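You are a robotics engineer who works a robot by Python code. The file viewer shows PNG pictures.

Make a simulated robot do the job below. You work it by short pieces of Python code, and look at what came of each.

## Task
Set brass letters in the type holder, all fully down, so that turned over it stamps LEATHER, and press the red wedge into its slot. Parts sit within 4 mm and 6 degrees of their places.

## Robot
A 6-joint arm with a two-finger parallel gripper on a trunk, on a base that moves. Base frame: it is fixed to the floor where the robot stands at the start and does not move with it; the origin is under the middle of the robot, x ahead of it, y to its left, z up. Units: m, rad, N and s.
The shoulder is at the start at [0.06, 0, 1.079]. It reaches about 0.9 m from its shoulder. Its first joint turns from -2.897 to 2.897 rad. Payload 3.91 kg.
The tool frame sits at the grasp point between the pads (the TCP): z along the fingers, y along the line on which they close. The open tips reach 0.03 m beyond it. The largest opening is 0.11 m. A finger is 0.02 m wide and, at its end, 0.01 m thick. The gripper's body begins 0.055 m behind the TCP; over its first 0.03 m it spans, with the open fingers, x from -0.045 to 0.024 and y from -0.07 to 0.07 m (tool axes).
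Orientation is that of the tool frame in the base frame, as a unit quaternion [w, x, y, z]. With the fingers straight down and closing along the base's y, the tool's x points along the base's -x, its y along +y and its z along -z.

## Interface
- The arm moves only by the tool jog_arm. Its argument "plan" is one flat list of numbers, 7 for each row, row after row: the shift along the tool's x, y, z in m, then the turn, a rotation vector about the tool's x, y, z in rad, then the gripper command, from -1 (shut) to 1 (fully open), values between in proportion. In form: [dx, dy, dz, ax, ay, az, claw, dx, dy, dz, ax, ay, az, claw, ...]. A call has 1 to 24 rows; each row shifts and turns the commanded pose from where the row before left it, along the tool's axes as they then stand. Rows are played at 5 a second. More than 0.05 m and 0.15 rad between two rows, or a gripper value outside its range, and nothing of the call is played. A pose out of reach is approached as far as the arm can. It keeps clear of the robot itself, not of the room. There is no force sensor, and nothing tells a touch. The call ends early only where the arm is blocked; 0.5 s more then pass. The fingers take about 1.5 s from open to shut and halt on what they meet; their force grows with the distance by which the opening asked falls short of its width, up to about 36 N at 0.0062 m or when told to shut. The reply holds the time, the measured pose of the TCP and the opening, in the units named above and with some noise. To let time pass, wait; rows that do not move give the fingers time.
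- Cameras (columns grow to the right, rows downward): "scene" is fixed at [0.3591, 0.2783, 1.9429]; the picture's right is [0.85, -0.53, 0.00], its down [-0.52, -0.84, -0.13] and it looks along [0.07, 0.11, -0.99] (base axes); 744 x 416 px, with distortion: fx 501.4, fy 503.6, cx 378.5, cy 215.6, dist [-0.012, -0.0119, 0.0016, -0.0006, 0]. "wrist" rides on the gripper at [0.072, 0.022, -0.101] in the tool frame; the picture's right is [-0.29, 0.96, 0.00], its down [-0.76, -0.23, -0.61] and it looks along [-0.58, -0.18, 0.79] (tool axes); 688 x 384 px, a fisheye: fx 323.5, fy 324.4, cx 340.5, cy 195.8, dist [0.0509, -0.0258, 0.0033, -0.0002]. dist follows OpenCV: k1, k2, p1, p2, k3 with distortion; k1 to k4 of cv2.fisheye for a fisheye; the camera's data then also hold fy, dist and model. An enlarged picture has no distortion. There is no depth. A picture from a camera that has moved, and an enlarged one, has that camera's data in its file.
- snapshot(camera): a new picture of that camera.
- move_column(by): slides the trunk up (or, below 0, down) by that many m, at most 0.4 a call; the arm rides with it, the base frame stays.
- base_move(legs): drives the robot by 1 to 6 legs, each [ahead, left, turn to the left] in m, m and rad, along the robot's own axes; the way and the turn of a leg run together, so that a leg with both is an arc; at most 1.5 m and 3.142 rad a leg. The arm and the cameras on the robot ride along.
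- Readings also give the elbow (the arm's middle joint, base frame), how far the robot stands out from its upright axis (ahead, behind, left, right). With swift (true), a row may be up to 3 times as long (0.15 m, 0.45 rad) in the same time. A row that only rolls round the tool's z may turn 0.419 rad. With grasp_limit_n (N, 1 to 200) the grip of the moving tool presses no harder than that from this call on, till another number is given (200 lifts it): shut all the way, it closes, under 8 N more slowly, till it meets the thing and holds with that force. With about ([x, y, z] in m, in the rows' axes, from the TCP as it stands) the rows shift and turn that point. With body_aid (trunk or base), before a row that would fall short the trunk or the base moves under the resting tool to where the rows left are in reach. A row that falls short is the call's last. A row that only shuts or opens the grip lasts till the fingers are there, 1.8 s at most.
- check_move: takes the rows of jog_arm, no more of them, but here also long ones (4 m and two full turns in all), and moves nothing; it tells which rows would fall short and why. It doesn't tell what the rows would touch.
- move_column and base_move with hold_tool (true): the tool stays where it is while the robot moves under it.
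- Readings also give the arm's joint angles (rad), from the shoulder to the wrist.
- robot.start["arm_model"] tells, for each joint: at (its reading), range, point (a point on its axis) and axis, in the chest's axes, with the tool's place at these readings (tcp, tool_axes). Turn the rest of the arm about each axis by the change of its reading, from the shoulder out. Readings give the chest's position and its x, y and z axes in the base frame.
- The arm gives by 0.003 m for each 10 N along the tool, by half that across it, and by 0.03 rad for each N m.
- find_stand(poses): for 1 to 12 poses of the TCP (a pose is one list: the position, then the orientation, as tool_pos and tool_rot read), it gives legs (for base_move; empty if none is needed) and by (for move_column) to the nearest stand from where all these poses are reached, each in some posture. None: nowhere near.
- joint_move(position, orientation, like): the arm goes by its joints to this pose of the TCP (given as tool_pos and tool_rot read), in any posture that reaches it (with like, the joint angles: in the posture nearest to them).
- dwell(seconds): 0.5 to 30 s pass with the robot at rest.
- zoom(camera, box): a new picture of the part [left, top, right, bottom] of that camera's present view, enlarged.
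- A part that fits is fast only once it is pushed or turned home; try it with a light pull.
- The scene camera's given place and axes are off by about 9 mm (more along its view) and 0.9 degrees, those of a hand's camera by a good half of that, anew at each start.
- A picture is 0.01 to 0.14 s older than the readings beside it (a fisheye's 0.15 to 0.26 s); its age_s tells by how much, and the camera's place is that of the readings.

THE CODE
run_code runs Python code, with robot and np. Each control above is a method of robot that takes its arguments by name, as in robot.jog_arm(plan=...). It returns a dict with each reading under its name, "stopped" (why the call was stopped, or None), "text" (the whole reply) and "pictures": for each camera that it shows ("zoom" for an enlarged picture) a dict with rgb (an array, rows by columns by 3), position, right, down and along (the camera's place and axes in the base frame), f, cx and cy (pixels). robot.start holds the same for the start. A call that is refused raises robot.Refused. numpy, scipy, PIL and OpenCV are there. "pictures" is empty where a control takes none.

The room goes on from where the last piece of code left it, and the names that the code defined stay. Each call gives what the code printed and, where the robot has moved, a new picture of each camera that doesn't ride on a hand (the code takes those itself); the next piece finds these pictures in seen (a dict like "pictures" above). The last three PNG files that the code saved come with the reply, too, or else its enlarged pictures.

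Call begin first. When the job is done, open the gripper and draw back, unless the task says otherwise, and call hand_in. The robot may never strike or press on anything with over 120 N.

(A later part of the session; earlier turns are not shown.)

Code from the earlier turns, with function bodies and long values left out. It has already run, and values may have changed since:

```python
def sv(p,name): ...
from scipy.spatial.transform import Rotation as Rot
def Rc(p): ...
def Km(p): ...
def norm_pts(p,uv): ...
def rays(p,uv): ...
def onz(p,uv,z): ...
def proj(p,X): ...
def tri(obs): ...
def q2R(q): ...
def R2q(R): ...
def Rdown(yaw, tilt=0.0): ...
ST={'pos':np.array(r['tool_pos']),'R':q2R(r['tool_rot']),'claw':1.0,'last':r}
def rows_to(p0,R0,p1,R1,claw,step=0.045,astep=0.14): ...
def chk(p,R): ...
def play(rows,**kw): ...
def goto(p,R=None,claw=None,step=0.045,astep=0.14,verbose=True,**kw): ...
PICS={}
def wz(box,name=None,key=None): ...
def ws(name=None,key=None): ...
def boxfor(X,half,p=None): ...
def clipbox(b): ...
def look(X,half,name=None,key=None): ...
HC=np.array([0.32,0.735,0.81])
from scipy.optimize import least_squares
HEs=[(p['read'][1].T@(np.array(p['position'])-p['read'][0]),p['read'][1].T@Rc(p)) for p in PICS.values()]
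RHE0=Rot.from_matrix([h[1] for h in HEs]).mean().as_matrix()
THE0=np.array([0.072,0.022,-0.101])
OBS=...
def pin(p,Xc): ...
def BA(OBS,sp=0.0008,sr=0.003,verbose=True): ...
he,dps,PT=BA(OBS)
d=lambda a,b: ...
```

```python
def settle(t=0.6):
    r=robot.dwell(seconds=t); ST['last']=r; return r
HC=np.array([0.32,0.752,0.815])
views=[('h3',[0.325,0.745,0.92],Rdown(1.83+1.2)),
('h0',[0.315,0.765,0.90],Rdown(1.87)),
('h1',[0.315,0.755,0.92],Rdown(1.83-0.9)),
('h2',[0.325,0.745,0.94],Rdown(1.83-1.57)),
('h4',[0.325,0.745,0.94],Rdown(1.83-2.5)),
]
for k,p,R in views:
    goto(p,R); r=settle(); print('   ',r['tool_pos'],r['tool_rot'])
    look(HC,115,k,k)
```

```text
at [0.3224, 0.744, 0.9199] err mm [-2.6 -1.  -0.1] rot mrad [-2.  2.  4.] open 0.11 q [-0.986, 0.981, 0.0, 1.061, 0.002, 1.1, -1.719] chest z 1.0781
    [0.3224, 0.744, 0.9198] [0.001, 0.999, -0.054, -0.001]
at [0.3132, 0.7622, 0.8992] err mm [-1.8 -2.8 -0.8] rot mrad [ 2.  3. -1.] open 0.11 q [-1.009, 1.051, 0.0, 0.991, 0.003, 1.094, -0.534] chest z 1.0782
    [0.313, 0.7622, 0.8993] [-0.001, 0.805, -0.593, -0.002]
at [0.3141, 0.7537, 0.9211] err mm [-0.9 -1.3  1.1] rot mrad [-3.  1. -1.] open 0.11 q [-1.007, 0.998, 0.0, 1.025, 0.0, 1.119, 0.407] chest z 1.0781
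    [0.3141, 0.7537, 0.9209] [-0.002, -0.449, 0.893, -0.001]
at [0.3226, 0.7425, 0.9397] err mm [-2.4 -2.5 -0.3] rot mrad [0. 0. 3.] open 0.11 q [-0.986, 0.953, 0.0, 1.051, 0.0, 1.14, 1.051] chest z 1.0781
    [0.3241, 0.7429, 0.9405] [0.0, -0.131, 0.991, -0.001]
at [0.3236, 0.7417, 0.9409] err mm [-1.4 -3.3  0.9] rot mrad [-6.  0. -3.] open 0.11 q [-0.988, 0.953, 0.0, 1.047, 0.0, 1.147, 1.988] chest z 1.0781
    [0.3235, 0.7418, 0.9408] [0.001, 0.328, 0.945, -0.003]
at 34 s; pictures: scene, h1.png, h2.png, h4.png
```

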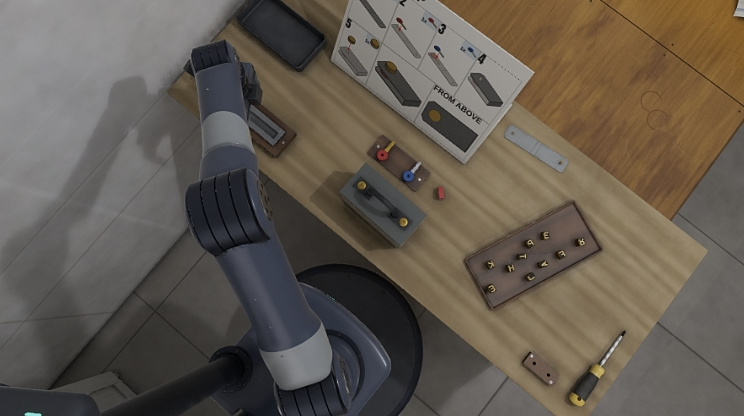

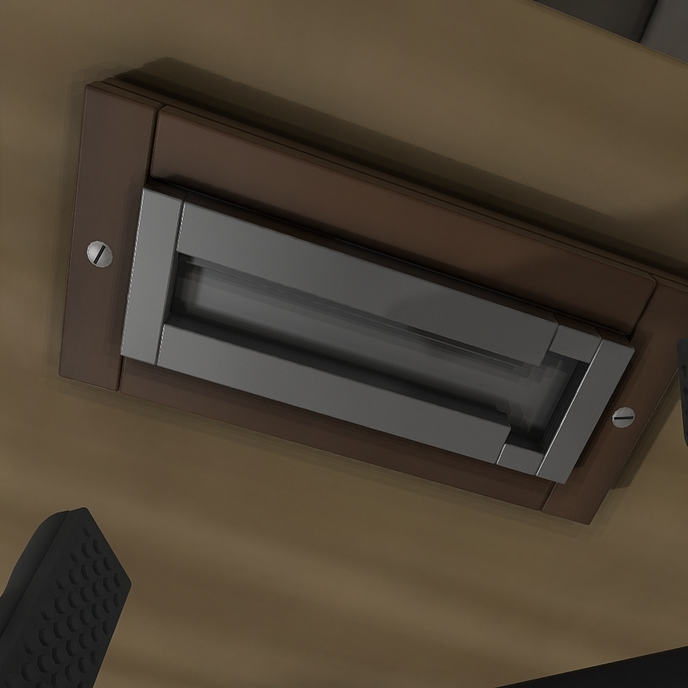

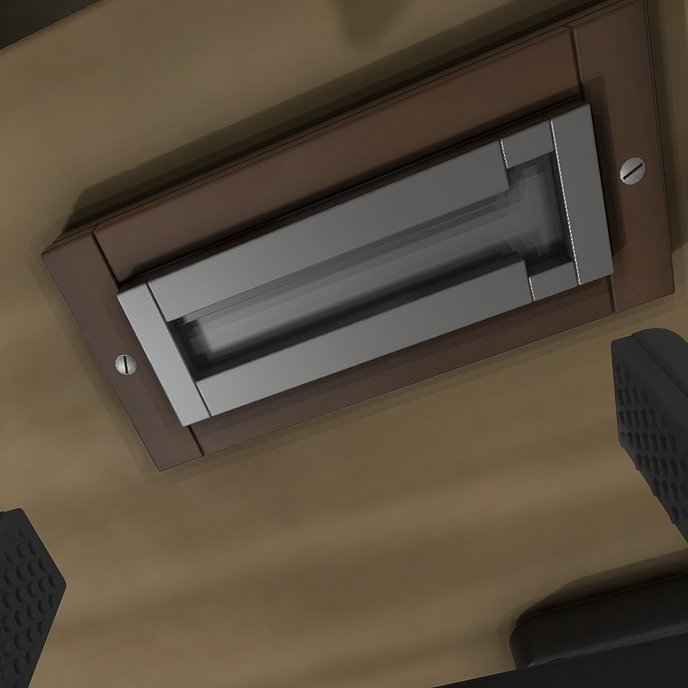

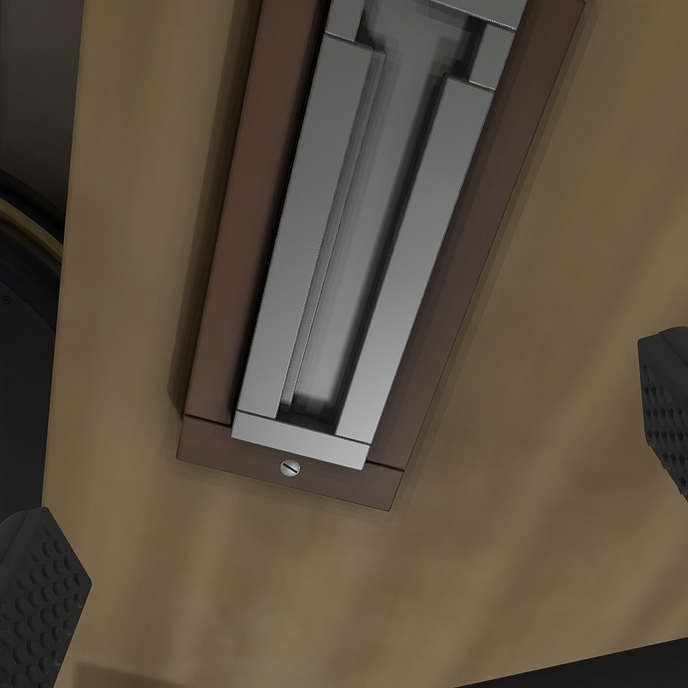

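View /workdir/runs/start0/h0.png

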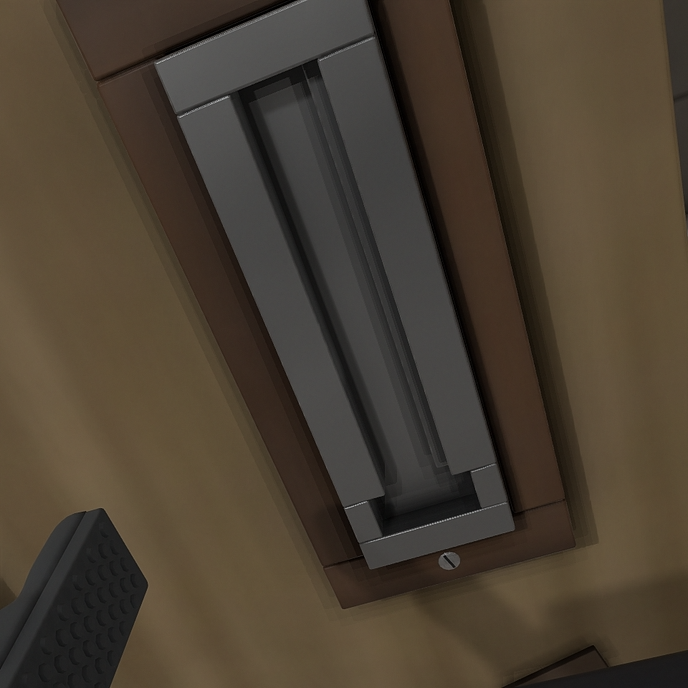

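View /workdir/runs/start0/h3.png

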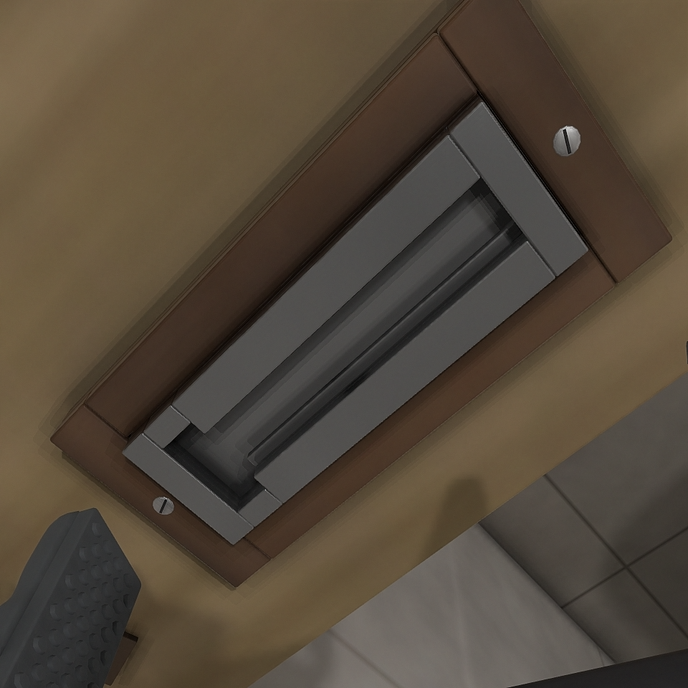

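```python
OBS={'h0':dict(A=(154,62),C=(370,570),D=(514,529),E=(229,96),F=(317,59),G=(384,495),H=(453,475),S2=(449,561),I=(381,536),J=(481,508),K=(367,501),L=(470,471)),
'h1':dict(A=(121,354),B=(144,187),C=(566,484),D=(634,348),E=(165,323),F=(177,253),G=(510,427),H=(541,366),S1=(99,254),S2=(623,418),I=(544,453),J=(590,363),K=(505,443),L=(549,350)),
'h2':dict(A=(184,426),B=(117,295),C=(612,273),D=(590,103),E=(196,382),F=(166,322),G=(525,260),H=(509,189),S1=(126,365),S2=(632,171),I=(573,260),J=(556,151),K=(528,276),L=(506,169)),
'h3':dict(A=(482,100),B=(588,250),C=(122,453),D=(234,545),E=(480,178),F=(526,240),G=(203,433),H=(256,478),S1=(566,141),S2=(163,506),I=(163,449),J=(238,512),K=(190,422),L=(267,488)),
'h4':dict(A=(363,470),B=(231,437),E=(335,435),F=(276,418),G=(449,75),H=(372,47),S1=(290,468),I=(487,22),K=(468,81),L=(354,41))}
he,dps,PT=BA(OBS)
for n in PT: print(n,PT[n])
print(d('A','B'),d('C','D'),d('A','C'),d('E','F'),d('G','H'),d('E','G'),d('F','H'),d('I','J'),d('K','L'),d('I','K'),d('J','L'))
```

```text
h0 rms px 0.41 dp [-0.   0.7  0.2  0.5  0.3  1. ] vs cmd [-2.  -2.1 -0.5] [4.5 2.3 2.8]
h1 rms px 0.71 dp [ 0.2 -0.2 -0.  -0.  -0.3  0.4] vs cmd [-0.7 -1.5  0.9] [-3.6  2.3  2.2]
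h2 rms px 0.69 dp [ 0.1 -0.2 -0.  -0.4 -1.   1.5] vs cmd [-0.8 -2.3  0.5] [-2.4 -1.3  4.3]
h3 rms px 0.58 dp [ 0.1 -0.6  0.3 -1.5 -0.1 -1.7] vs cmd [-2.5 -1.6  0.1] [-3.4  2.   1.9]
h4 rms px 0.49 dp [-0.4  0.4 -0.5  1.2  1.3 -1.1] vs cmd [-1.9 -2.8  0.3] [-5.1  1.4  0.7]
he [ 2.5 -1.9  0.1  5.1  3.1  2.5] sd [1.9 1.2 4.  4.8 5.8 6.9]
A [0.3619 0.7018 0.8012]
B [0.3202 0.6876 0.8018]
C [0.3183 0.8285 0.8019]
D [0.2766 0.8145 0.8011]
E [0.3469 0.7075 0.8023]
F [0.3287 0.7012 0.8017]
G [0.3143 0.8032 0.8012]
H [0.2954 0.7967 0.8017]
I [0.3147 0.8167 0.8015]
J [0.2869 0.8074 0.8014]
K [0.3189 0.8049 0.8015]
L [0.2909 0.7953 0.8016]
S1 [0.3444 0.6849 0.7933]
S2 [0.2941 0.8316 0.7929]
44.1 44.0 134.0 19.3 20.0 101.1 101.2 29.3 29.6 12.5 12.7
at 34 s; pictures: none, as the robot has not moved
```

```python
HC=np.array([0.319,0.758,0.8015])
goto([0.32,0.75,0.92],Rdown(1.9))
def viewpose(X,dist,yaw,tilt,roll=0):
    R=Rdown(yaw,tilt)@Rot.from_euler('x',roll).as_matrix()
    dirn=np.array([-0.072,-0.022,0.2]); dirn/=np.linalg.norm(dirn)
    return X-R@(THE0+dirn*dist),R
for k,a in [('h5',(0.21,1.9,0.45,0)),('h6',(0.21,1.9,-0.35,0)),('h7',(0.21,1.9,0,0.45)),('h8',(0.21,1.9,0,-0.45))]:
    p,R=viewpose(HC,*a); print(p, (p+R@[0,0.065,0.03])[2],(p+R@[0,-0.065,0.03])[2],p+R@THE0, chk(p,R))
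```

```text
at [0.3173, 0.749, 0.92] err mm [-2.7 -1.   0. ] rot mrad [1. 2. 3.] open 0.11 q [-0.997, 0.991, 0.0, 1.042, 0.002, 1.107, -0.581] chest z 1.0781
[0.3056 0.7985 0.887 ] 0.8599698469963761 0.8599698469963761 [0.2915 0.7716 1.0092] every row is in reach
[0.3296 0.7282 0.8917] 0.8634907736065716 0.8634907736065716 [0.3418 0.6243 0.9619] every row is in reach
[0.2796 0.7459 0.8877] 0.83240513667068 0.8889506561051398 [0.2426 0.6571 0.9691] every row is in reach
[0.3582 0.7727 0.8874] 0.8886192287303794 0.8320737092959195 [0.4043 0.7124 0.9879] every row is in reach
at 39 s; pictures: scene
```

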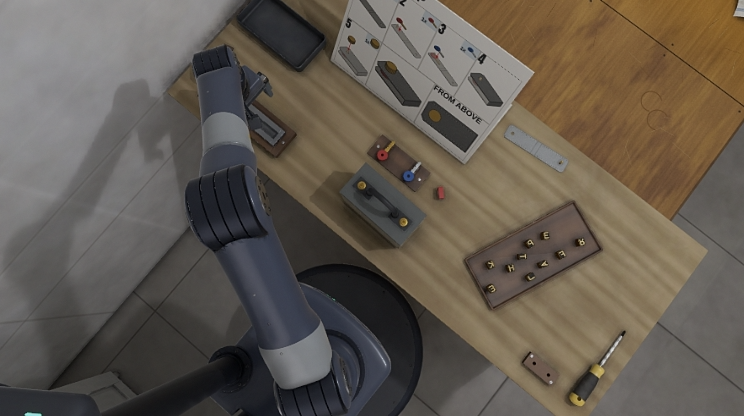

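```python
for k,a in [('h6',(0.23,1.9,-0.4,0)),('h7',(0.23,1.9,0,0.45)),('h8',(0.23,1.9,0,-0.45))]:
    p,R=viewpose(HC,*a); goto(p,R); settle(); look(HC,115,k,k)
goto([0.32,0.75,0.92],Rdown(1.9))
```

```text
at [0.3326, 0.7106, 0.9032] err mm [-0.8  0.  -1.4] rot mrad [2. 3. 8.] open 0.11 q [-0.855, 0.845, 0.0, 1.471, 0.501, 0.574, -1.114] chest z 1.0782
at [0.2708, 0.7346, 0.905] err mm [-1.5 -1.6  1.3] rot mrad [ 3. -4.  5.] open 0.11 q [-1.227, 0.92, 0.0, 1.328, -0.597, 0.82, 0.047] chest z 1.0782
at [0.3637, 0.7659, 0.9052] err mm [-2.7 -2.5  0.1] rot mrad [-1.  6.  6.] open 0.11 q [-0.82, 1.314, 0.0, 0.499, 0.33, 1.648, -0.784] chest z 1.0782
at [0.3174, 0.7477, 0.9194] err mm [-2.6 -2.3 -0.6] rot mrad [ 3. -2.  2.] open 0.11 q [-0.998, 0.99, 0.0, 1.049, -0.002, 1.101, -0.576] chest z 1.0781
at 46 s; pictures: scene, h6.png, h7.png, h8.png
```

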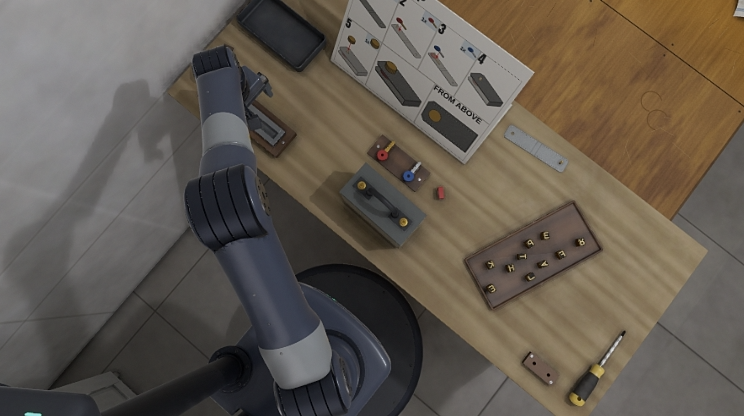

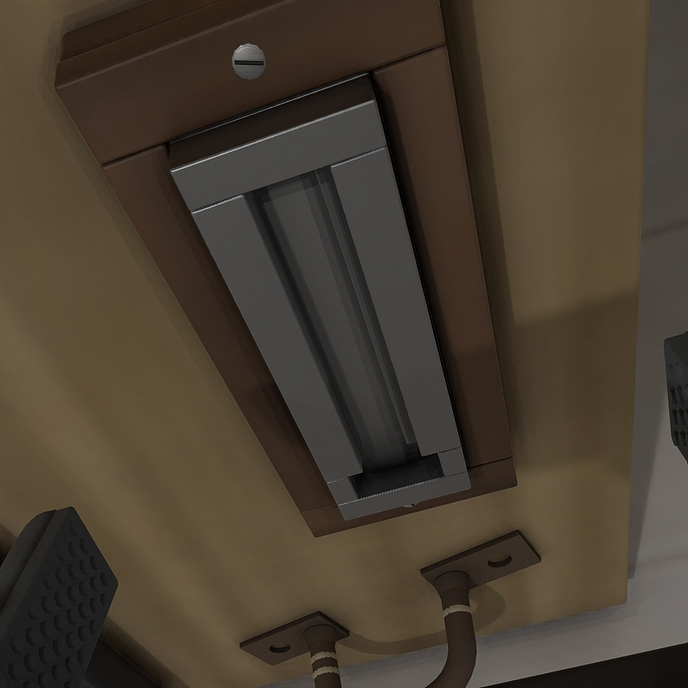

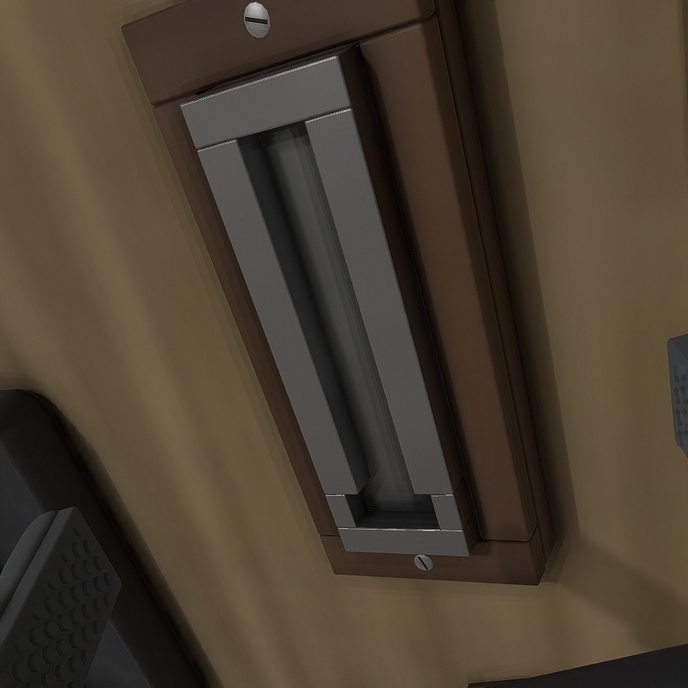

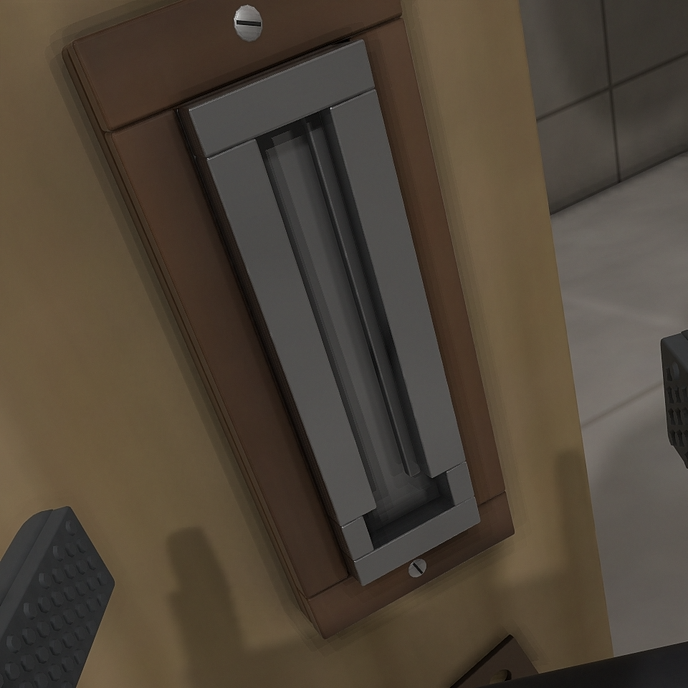

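```python
OBS['h6']=dict(A=(170,171),B=(374,99),C=(345,520),D=(471,487),E=(242,196),F=(330,166),G=(364,473),H=(422,456),S1=(248,62),I=(358,499),J=(444,476),K=(348,477),L=(438,452))
OBS['h7']=dict(A=(181,104),B=(337,56),C=(345,552),D=(470,556),E=(235,141),F=(304,121),G=(358,493),H=(415,494),S1=(257,20),S2=(423,563),I=(355,528),J=(441,530),K=(344,494),L=(431,495))
OBS['h8']=dict(A=(188,108),B=(363,39),C=(362,586),D=(480,523),E=(256,139),F=(329,108),G=(375,509),H=(432,478),S1=(248,22),S2=(417,568),I=(373,551),J=(455,506),K=(361,515),L=(446,471))
OBS['h8']['RL']=(408,475);OBS['h3']['RL']=(249,455);OBS['h4']['RL']=(385,53);OBS['h0']['RL']=(436,467)
OBS['h0']['W3']=(342,608);OBS['h1']['W3']=(589,524);OBS['h2']['W3']=(674,293);OBS['h3']['W3']=(50,439);OBS['h6']['W3']=(315,537);OBS['h7']['W3']=(334,573)
he,dps,PT=BA(OBS)
for n in PT: print(n,PT[n])
print(d('A','B'),d('C','D'),d('A','C'),d('E','F'),d('G','H'),d('E','G'),d('F','H'),d('I','J'),d('K','L'),d('I','K'),d('J','L'))
def grip(op,**kw):
    c=float(np.clip(op/0.055-1,-1,1))
    r=robot.jog_arm(plan=[0,0,0,0,0,0,c],**kw); ST['claw']=c; ST['last']=r
    return r
for op in (0.06,0.03,0.018):
    grip(op); r=settle(); print(op,r['opening'])
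    wz([260,50,440,230] if op>0.05 else [290,70,410,190],'f%d'%(op*1000),'f%d'%(op*1000))
```

```text
h0 rms px 0.55 dp [0.2 0.1 0.9 0.8 0.  1.1] vs cmd [-1.8 -2.7  0.2] [4.8 2.  2.9]
h1 rms px 0.79 dp [ 0.3 -0.5  0.3 -0.1 -0.5 -0.3] vs cmd [-0.6 -1.8  1.2] [-3.7  2.2  1.5]
h2 rms px 0.67 dp [ 0.  -0.2 -0.2 -0.4 -0.5  1.3] vs cmd [-0.9 -2.3  0.3] [-2.3 -0.8  4.2]
h3 rms px 0.64 dp [ 0.2 -0.7  0.5 -1.1 -0.1 -1.8] vs cmd [-2.4 -1.7  0.3] [-3.   2.   1.8]
h4 rms px 0.56 dp [-0.5  0.4 -0.6  1.5  1.  -1.6] vs cmd [-2.  -2.8  0.2] [-4.8  1.1  0.2]
h6 rms px 0.64 dp [-0.7 -0.1  0.7  0.1  2.7 -0.9] vs cmd [-1.4 -0.  -0.8] [1.4 4.3 6.6]
h7 rms px 0.47 dp [ 0.   0.4 -1.  -1.3 -0.7  1.6] vs cmd [-1.4 -1.6 -0. ] [-0.8 -0.2  7.5]
h8 rms px 0.52 dp [ 0.3  0.5 -0.6  0.5 -1.3  1.1] vs cmd [-2.4 -1.6 -0.5] [-1.6  4.2  4.6]
he [ 0.4 -1.9 -3.8  5.1  1.1  1.6] sd [1.3 0.9 3.5 3.3 4.3 4.8]
A [0.3609 0.7028 0.811 ]
B [0.3204 0.6889 0.8111]
C [0.3185 0.8265 0.8112]
D [0.2777 0.8129 0.8105]
E [0.3464 0.7083 0.8116]
F [0.3285 0.7021 0.8111]
G [0.3145 0.8018 0.8108]
H [0.2962 0.7955 0.811 ]
I [0.315  0.8149 0.8112]
J [0.2877 0.8059 0.8109]
K [0.3191 0.8034 0.811 ]
L [0.2917 0.7941 0.811 ]
RL [0.3001 0.7964 0.8037]
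S1 [0.3439 0.6863 0.8028]
S2 [0.2948 0.8295 0.8026]
W3 [0.3274 0.8487 0.8015]
42.8 43.0 130.8 18.9 19.4 98.7 98.7 28.7 28.9 12.2 12.4
0.06 0.0597
0.03 0.0297
0.018 0.0178
at 50 s; pictures: scene, f60.png, f30.png, f18.png
```

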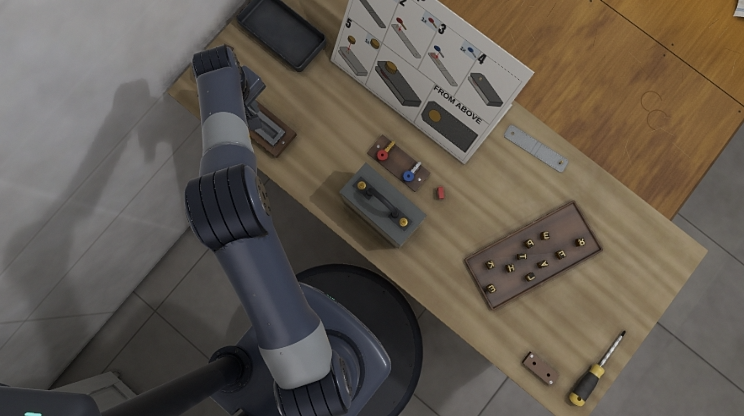

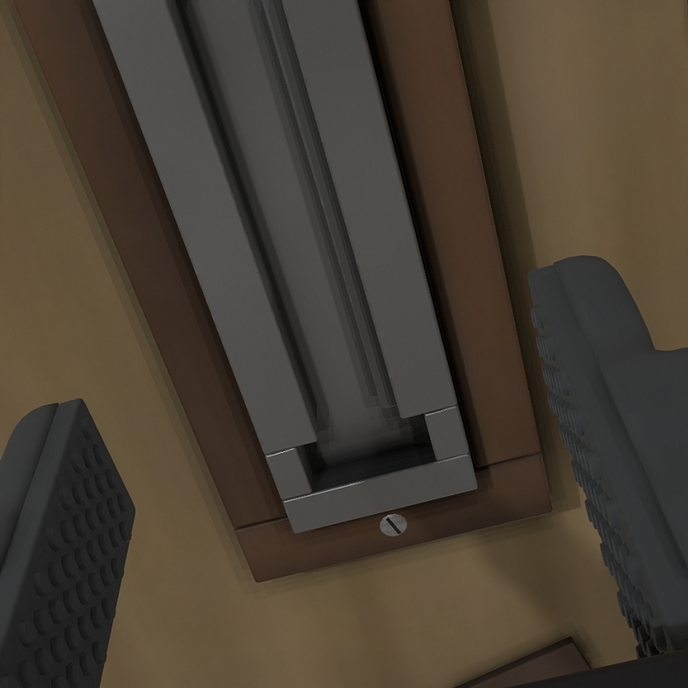

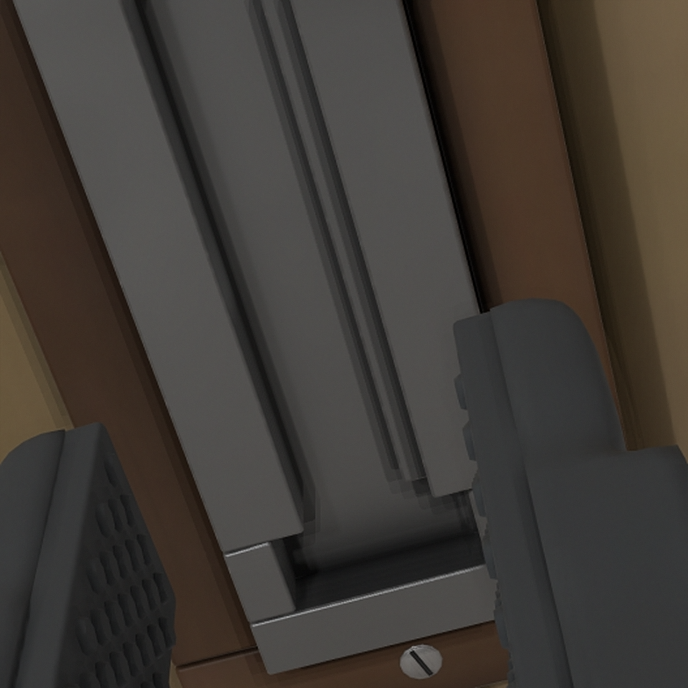

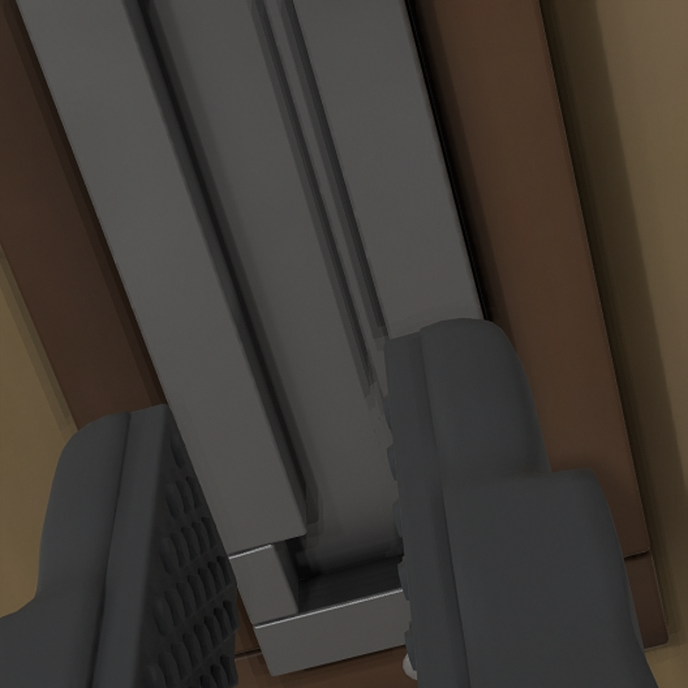

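```python
def HE(): return THE0+he[:3], RHE0@Rot.from_rotvec(he[3:]).as_matrix()
def toolray(p,uv):
    n=np.r_[norm_pts(p,[uv])[0],1]; d=HE()[1]@n; return d/np.linalg.norm(d)
def tri_lines(L):
    A=np.zeros((3,3));b=np.zeros(3)
    for o,dd in L:
        M=np.eye(3)-np.outer(dd,dd);A+=M;b+=M@o
    X=np.linalg.solve(A,b)
    return X,[round(1000*np.linalg.norm((np.eye(3)-np.outer(dd,dd))@(X-o)),2) for o,dd in L]
FO={'Ln':(-1,[('h0',.11,(102,509)),('f60',.0597,(80,399)),('f30',.0297,(99,422)),('f18',.0178,(166,404))]),
'Lf':(-1,[('h0',.11,(148,585)),('f60',.0597,(135,511)),('f30',.0297,(175,605))]),
'Rn':(1,[('h2',.11,(611,342)),('f60',.0597,(529,270)),('f30',.0297,(453,322)),('f18',.0178,(385,340))])}
for n,(s,L) in FO.items():
    print(n,tri_lines([(HE()[0]-np.array([0,s*op/2,0]),toolray(PICS[k],uv)) for k,op,uv in L]))
```

```text
Ln (array([ 0.0087, -0.0013,  0.032 ]), [np.float64(0.23), np.float64(0.09), np.float64(0.17), np.float64(0.15)])
Lf (array([-0.011 , -0.0013,  0.0323]), [np.float64(0.09), np.float64(0.07), np.float64(0.16)])
Rn (array([0.0089, 0.0007, 0.0322]), [np.float64(0.13), np.float64(0.21), np.float64(0.1), np.float64(0.03)])
at 50 s; pictures: none, as the robot has not moved
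```

```python
def BA(OBS,sp=0.0007,sr=0.002,verbose=True,fixhe=None):
    keys=list(OBS); names=sorted({n for k in keys for n in OBS[k]})
    names=[n for n in names if sum(n in OBS[k] for k in keys)>1]
    X0=np.array([tri([(PICS[k],OBS[k][n]) for k in keys if n in OBS[k]])[0] for n in names])
    def unpack(x):
        return x[:6],x[6:9],x[9:9+6*len(keys)].reshape(-1,6),x[9+6*len(keys):].reshape(-1,3)
    def res(x,show=False):
        he,fg,dp,X=unpack(x); out=[he[:3]/0.004,he[3:]/0.007,fg/np.array([0.0005,0.001,0.0004])]
        if fixhe is not None: out.append((he-fixhe)/1e-5)
        Rh=RHE0@Rot.from_rotvec(he[3:]).as_matrix(); th=THE0+he[:3]
        for n,(s,L) in FO.items():
            for k,op,uv in L:
                P=np.array([(0.01+fg[0])*(1 if n[1]=='n' else -1),s*(op/2+0.001+fg[1]),0.03+fg[2]])
                e=pin(PICS[k],((P-th)@Rh)[None])-uv; out.append(e.ravel()/(PICS[k]['f']*0.0002/0.15))
        for i,k in enumerate(keys):
            p=PICS[k]; t=p['read'][0]+dp[i,:3]; R=Rot.from_rotvec(dp[i,3:]).as_matrix()@p['read'][1]
            out+= [dp[i,:3]/sp,dp[i,3:]/sr]
            ns=[n for n in OBS[k] if n in names]
            Xc=(X[[names.index(n) for n in ns]]-(t+R@th))@(R@Rh)
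            e=pin(p,Xc)-np.array([OBS[k][n] for n in ns]); out.append(e.ravel()/1.0)
            if show: print(k,'rms px',np.sqrt((e**2).mean()).round(2),'dp',(dp[i]*1000).round(1),'vs cmd',((t-p['cmd'][0])*1000).round(1),(Rot.from_matrix(R@p['cmd'][1].T).as_rotvec()*1000).round(1))
        return np.concatenate(out)
    s=least_squares(res,np.r_[np.zeros(9+6*len(keys)),X0.ravel()],x_scale=1e-3,loss='soft_l1',f_scale=2)
    he,fg,dp,X=unpack(s.x)
    if verbose:
        res(s.x,True); cov=np.linalg.inv(s.jac.T@s.jac); print('he',(he*1000).round(1),'sd',(np.sqrt(np.diag(cov))[:6]*1000).round(1),'fg',fg*1000)
    return he,dict(zip(keys,dp)),dict(zip(names,X))
he,dps,PT=BA(OBS)
for n in PT: print(n,PT[n])
print(d('A','B'),d('C','D'),d('A','C'),d('E','F'),d('G','H'),d('E','G'),d('F','H'),d('I','J'),d('K','L'),d('I','K'),d('J','L'))
goto([0.32,0.72,1.04],Rdown(1.8))
goto([0.48,0.45,1.04],Rdown(0.9))
goto([0.55,0.35,1.02],Rdown(0.3)); settle()
ws('a','wd0'); look([0.586,0.376,0.80],60,'b','wd1')
```

```text
h0 rms px 0.55 dp [ 0.2  0.4  0.7  0.5 -0.   0.9] vs cmd [-1.8 -2.4  0. ] [4.5 2.  2.7]
h1 rms px 0.79 dp [ 0.4 -0.5  0.3 -0.  -0.3 -0.4] vs cmd [-0.5 -1.8  1.2] [-3.6  2.4  1.4]
h2 rms px 0.67 dp [ 0.1 -0.3 -0.  -0.4 -0.4  0.9] vs cmd [-0.8 -2.4  0.5] [-2.4 -0.6  3.7]
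h3 rms px 0.65 dp [ 0.1 -0.8  0.5 -0.7 -0.  -1.4] vs cmd [-2.5 -1.8  0.3] [-2.6  2.1  2.2]
h4 rms px 0.57 dp [-0.5  0.3 -0.6  0.7  0.6 -1.4] vs cmd [-2.  -2.9  0.2] [-5.6  0.7  0.4]
h6 rms px 0.64 dp [-0.8 -0.1  0.7  0.3  1.5 -0.9] vs cmd [-1.5 -0.1 -0.8] [1.6 3.1 6.6]
h7 rms px 0.49 dp [-0.1  0.5 -1.1 -1.2 -0.4  1.3] vs cmd [-1.5 -1.5 -0.1] [-0.8  0.1  7.3]
h8 rms px 0.53 dp [ 0.5  0.6 -0.7  0.7 -0.7  1.4] vs cmd [-2.2 -1.5 -0.5] [-1.3  4.8  4.9]
he [ 1.5 -1.4 -5.8  4.3 -0.7  4.4] sd [0.5 0.4 0.7 2.5 2.6 1.9] fg [-0.1816 -0.0254 -0.0466]
A [0.3611 0.7021 0.8106]
B [0.3201 0.6881 0.8108]
C [0.3187 0.8273 0.8109]
D [0.2774 0.8137 0.8103]
E [0.3465 0.7077 0.8113]
F [0.3284 0.7015 0.8108]
G [0.3146 0.8023 0.8106]
H [0.296  0.796  0.8107]
I [0.3151 0.8156 0.8109]
J [0.2875 0.8066 0.8107]
K [0.3192 0.8039 0.8107]
L [0.2915 0.7946 0.8107]
RL [0.3    0.7969 0.8033]
S1 [0.3439 0.6854 0.8023]
S2 [0.2948 0.8304 0.8023]
W3 [0.3278 0.8497 0.8012]
43.3 43.5 132.2 19.1 19.6 99.8 99.9 29.1 29.3 12.4 12.6
at [0.3182, 0.7153, 1.0393] err mm [-1.8 -4.7 -0.7] rot mrad [2. 3. 7.] open 0.0178 q [-0.981, 0.757, 0.0, 1.082, 0.003, 1.3, -0.497] chest z 1.0781
at [0.4805, 0.4456, 1.0402] err mm [ 0.5 -4.4  0.2] rot mrad [-1.  2.  4.] open 0.0178 q [-0.375, 0.396, 0.0, 1.655, 0.002, 1.096, -0.201] chest z 1.0789
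at [0.5486, 0.3476, 1.018] err mm [-1.4 -2.4 -2. ] rot mrad [-6. -3.  1.] open 0.0178 q [-0.079, 0.44, 0.0, 1.663, -0.003, 1.035, 0.106] chest z 1.0789
at 56 s; pictures: scene, a.png, b.png
```

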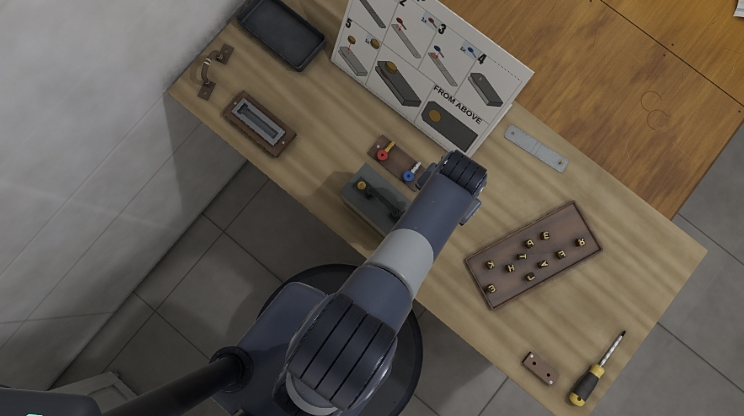

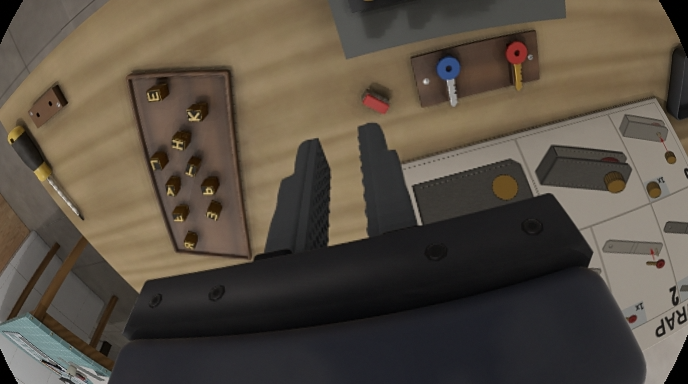

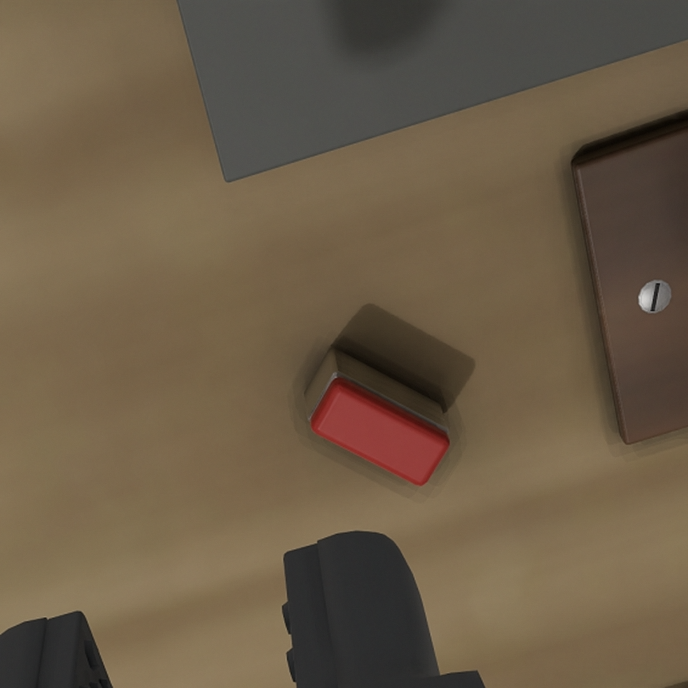

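```python
goto([0.62,0.16,1.02],Rdown(0.0),claw=1.0)
TC=np.array([0.665,0.125,0.81])
for k,a in [('t1',(0.24,0.0,0,0)),('t2',(0.22,1.3,-0.5,0)),('t3',(0.22,-1.5,-0.5,0))]:
    p,R=viewpose(TC,*a)
    goto(ST['pos']*[1,1,0]+[0,0,0.97],R)
    print(p,(p+R@[0,0.065,0.03])[2],p+R@THE0)
    goto(p,R); settle(); look(TC,120,k,k)
```

```text
at [0.6209, 0.1582, 1.0211] err mm [ 0.9 -1.8  1.1] rot mrad [2. 2. 8.] open 0.1101 q [0.4, 0.532, 0.0, 1.518, 0.003, 1.093, -0.08] chest z 1.0786
at [0.6202, 0.1578, 0.9695] err mm [ 0.2 -2.2 -0.5] rot mrad [0. 2. 8.] open 0.1101 q [0.398, 0.613, 0.0, 1.571, 0.003, 0.96, -0.077] chest z 1.0786
[0.6561 0.1277 0.9336] 0.903613182427572 [0.5841 0.1497 1.0346]
at [0.656, 0.1245, 0.9338] err mm [-0.1 -3.2  0.2] rot mrad [0. 2. 8.] open 0.1101 q [0.463, 0.759, 0.0, 1.449, 0.003, 0.935, -0.143] chest z 1.0785
at [0.6559, 0.1256, 0.9701] err mm [-0.2 -2.1  0.1] rot mrad [5. 0. 3.] open 0.1101 q [0.665, 0.731, 0.0, 1.459, 0.583, 1.07, -1.955] chest z 1.0786
[0.6504 0.0749 0.901 ] 0.8747094032341362 [ 0.5994 -0.0267  0.9552]
at [0.65, 0.0726, 0.9028] err mm [-0.4 -2.3  1.8] rot mrad [ 1.  0. -0.] open 0.1101 q [0.768, 0.887, 0.0, 1.421, 0.59, 1.012, -2.105] chest z 1.0786
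at [0.6518, 0.0751, 0.9709] err mm [1.4 0.2 0.9] rot mrad [-1.  3. -0.] open 0.1101 q [0.361, 0.707, 0.0, 1.499, -0.614, 0.976, 1.827] chest z 1.0785
[0.662  0.1771 0.901 ] 0.8747094032341362 [0.676  0.29   0.9552]
at [0.6615, 0.1728, 0.9017] err mm [-0.5 -4.3  0.7] rot mrad [-0.  4.  1.] open 0.1101 q [0.157, 0.874, 0.0, 1.456, -0.62, 0.967, 2.066] chest z 1.0785
at 71 s; pictures: scene, t1.png, t2.png, t3.png
```

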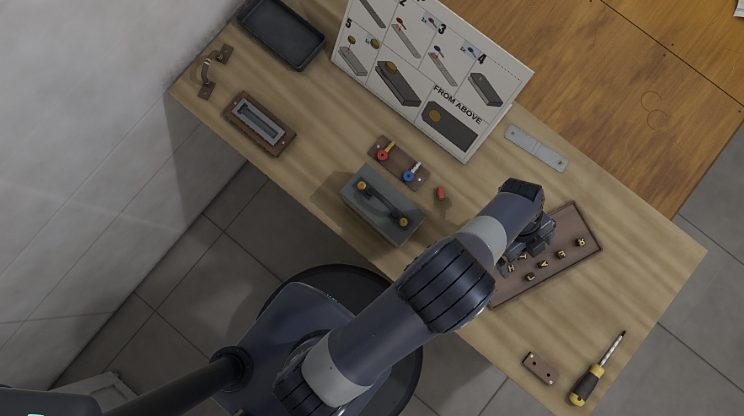

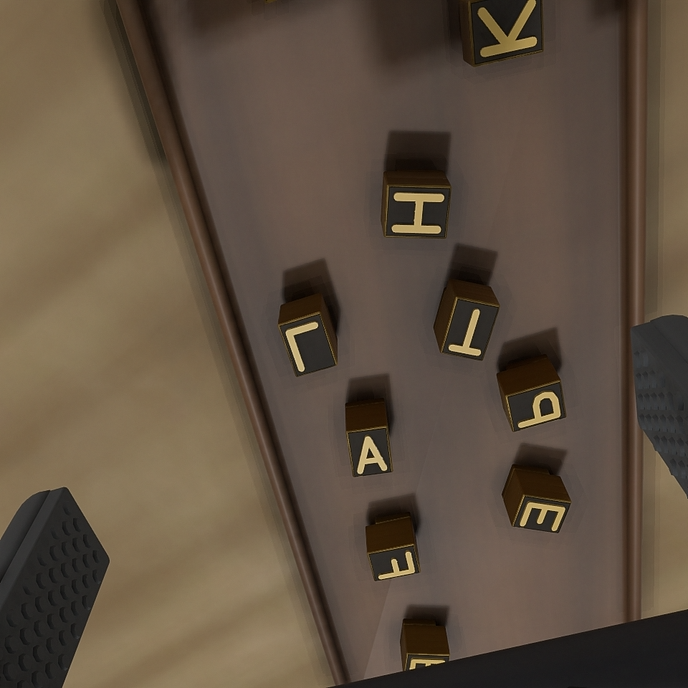

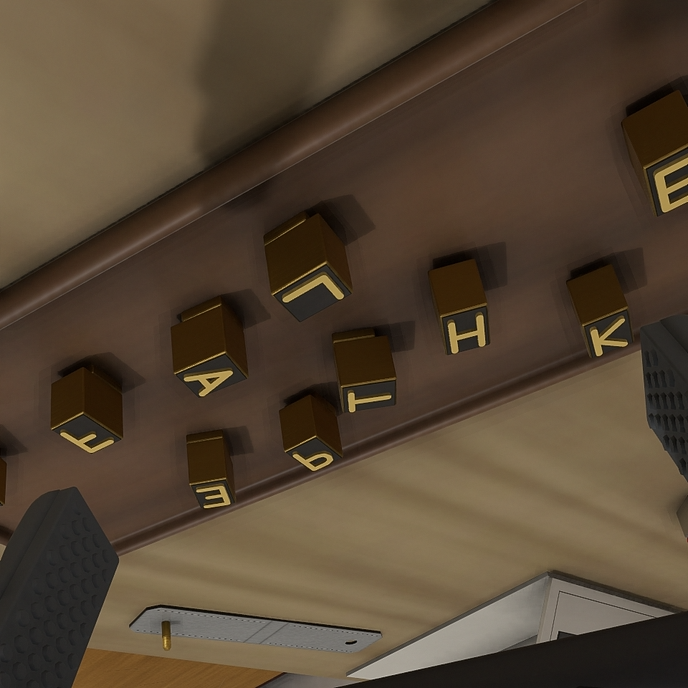

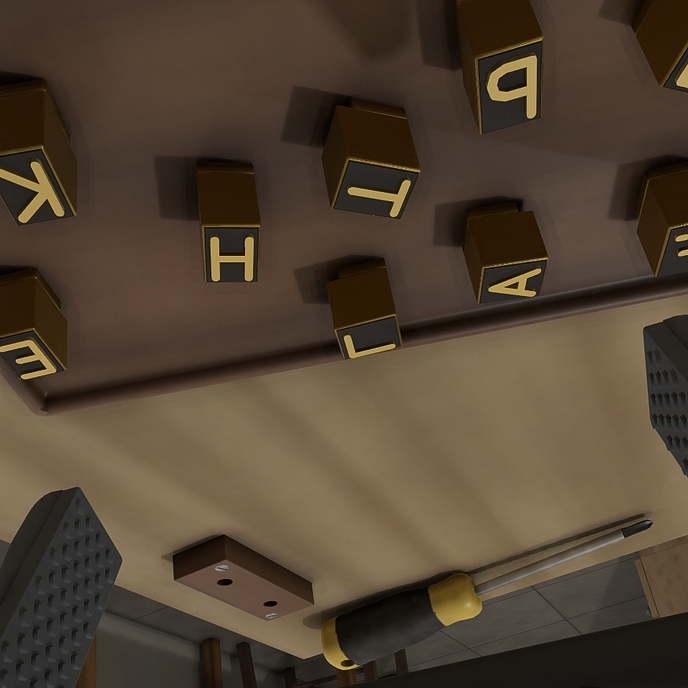

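```python
def cal(p,dp=None,use='read'):
    q=dict(p); t,R=p[use]
    if dp is not None: t=t+dp[:3]; R=Rot.from_rotvec(dp[3:]).as_matrix()@R
    th,Rh=HE(); q['position']=t+R@th; M=R@Rh; q['right'],q['down'],q['along']=M.T
    return q
XT,e=tri([(cal(PICS['t1']),(468,330)),(cal(PICS['t2']),(368,397)),(cal(PICS['t3']),(375,188))]); print(XT,e)
look(XT-[0,0,0.008],40,'a','T3')
goto(ST['pos']*[1,1,0]+[0,0,0.95],Rdown(-1.5))
goto([0.668,0.135,0.89],Rdown(-1.5)); settle(); look(XT-[0,0,0.008],40,'b','T4')
goto([0.668,0.135,0.89],Rdown(0.3)); settle(); look(XT-[0,0,0.008],40,'c','T5')
```

```text
[0.677  0.159  0.8059] [np.float64(0.0006330518549221495), np.float64(0.00041444081888707655), np.float64(0.0003896950791176544)]
at [0.6623, 0.1759, 0.95] err mm [ 0.3 -1.2  0. ] rot mrad [-4. -2.  4.] open 0.1101 q [0.353, 0.733, 0.0, 1.431, -0.005, 0.974, 1.475] chest z 1.0785
at [0.6688, 0.1321, 0.8896] err mm [ 0.8 -2.9 -0.4] rot mrad [-4.  4.  4.] open 0.1101 q [0.442, 0.867, 0.0, 1.412, -0.003, 0.864, 1.386] chest z 1.0786
at [0.6692, 0.1329, 0.891] err mm [ 1.2 -2.1  1. ] rot mrad [-5.  3.  1.] open 0.1101 q [0.438, 0.864, 0.0, 1.415, -0.005, 0.862, -0.407] chest z 1.0785
at 77 s; pictures: scene, a.png, b.png, c.png
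```

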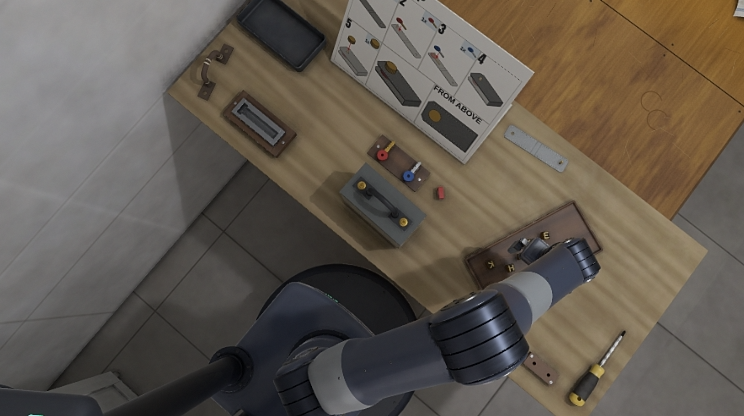

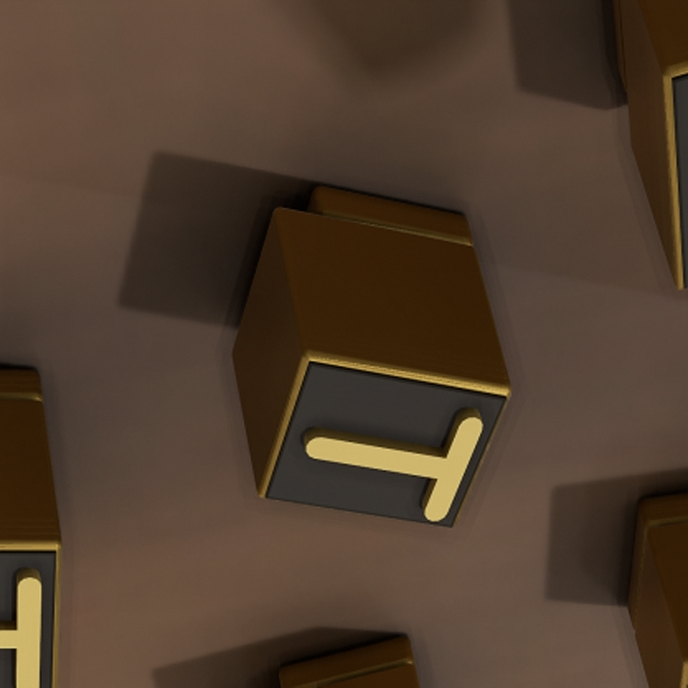

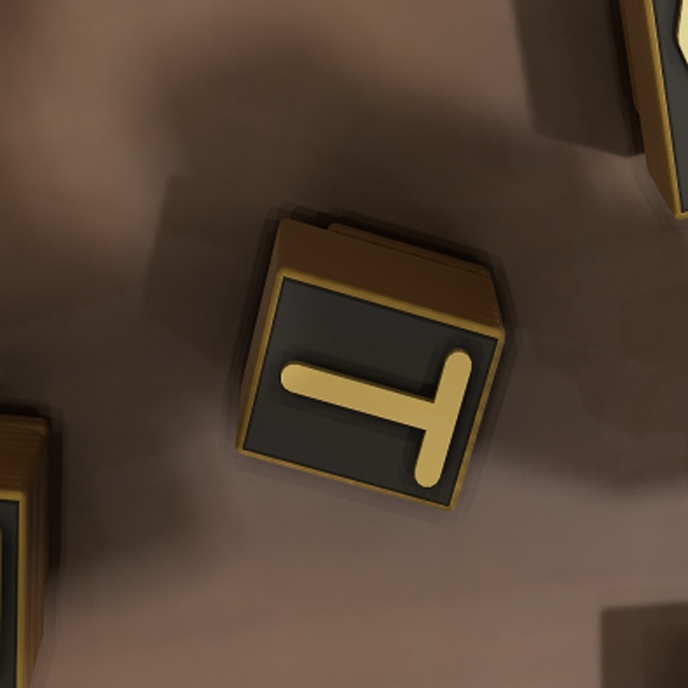

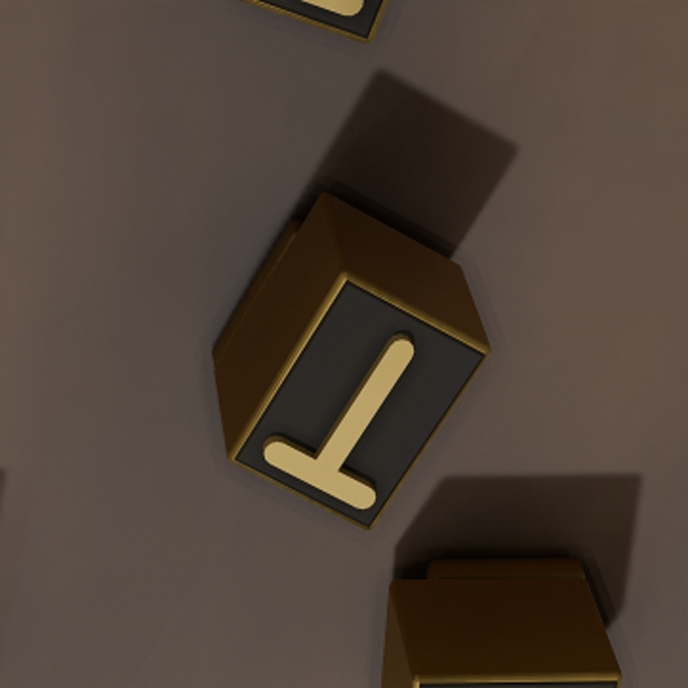

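```python
OBS2={'T3':dict(P1=(310,362),P2=(506,397),P3=(452,526),P4=(265,496),B1=(274,208),F2=(467,212),F1=(315,185),B4=(232,355),G1=(316,445),G2=(469,428),G3=(436,511)),
'T4':dict(P1=(284,276),P2=(497,339),P3=(450,505),P4=(244,449),B1=(281,219),F2=(488,266),F1=(331,223),G1=(294,378),G2=(458,364),G3=(427,475)),
'T5':dict(P1=(485,353),P2=(369,524),P3=(235,458),P4=(349,281),B1=(461,265),B4=(324,192),G1=(401,351),G2=(362,497),G3=(277,453))}
_,dp2,P2=BA(OBS2,fixhe=he)
for n in P2: print(n,P2[n])
d2=lambda a,b: round(1000*np.linalg.norm(P2[a]-P2[b]),2)
print(d2('P1','P2'),d2('P3','P4'),d2('P1','P4'),d2('P2','P3'),d2('B1','B4'),d2('F1','F2'),d2('P1','B1'),d2('P2','F2'))
```

```text
T3 rms px 0.57 dp [ 0.2 -0.1  0.  -0.2  1.   0.7] vs cmd [-0.4 -4.3  0.6] [-0.6  4.8  1.9]
T4 rms px 0.62 dp [ 0.3 -0.4 -0.  -0.4 -0.9 -1. ] vs cmd [ 1.  -3.1 -0.3] [-4.8  3.2  3.1]
T5 rms px 0.65 dp [-0.6  0.5 -0.   0.6 -0.1  0.4] vs cmd [ 0.6 -1.6  1. ] [-4.   3.2 -0.5]
he [ 1.5 -1.4 -5.8  4.3 -0.7  4.4] sd [0. 0. 0. 0. 0. 0.] fg [-0.1816 -0.0254 -0.0462]
B1 [0.6722 0.1692 0.7886]
B4 [0.666  0.1572 0.7886]
F1 [0.6759 0.1673 0.7844]
F2 [0.688  0.1612 0.7843]
G1 [0.6718 0.1619 0.8076]
G2 [0.6841 0.16   0.8078]
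G3 [0.6803 0.1527 0.8079]
P1 [0.6726 0.1687 0.8064]
P2 [0.6873 0.1608 0.8064]
P3 [0.6815 0.1495 0.8064]
P4 [0.6667 0.1574 0.8065]
16.71 16.8 12.68 12.7 13.5 13.52 17.89 22.13
at 77 s; pictures: none, as the robot has not moved
```

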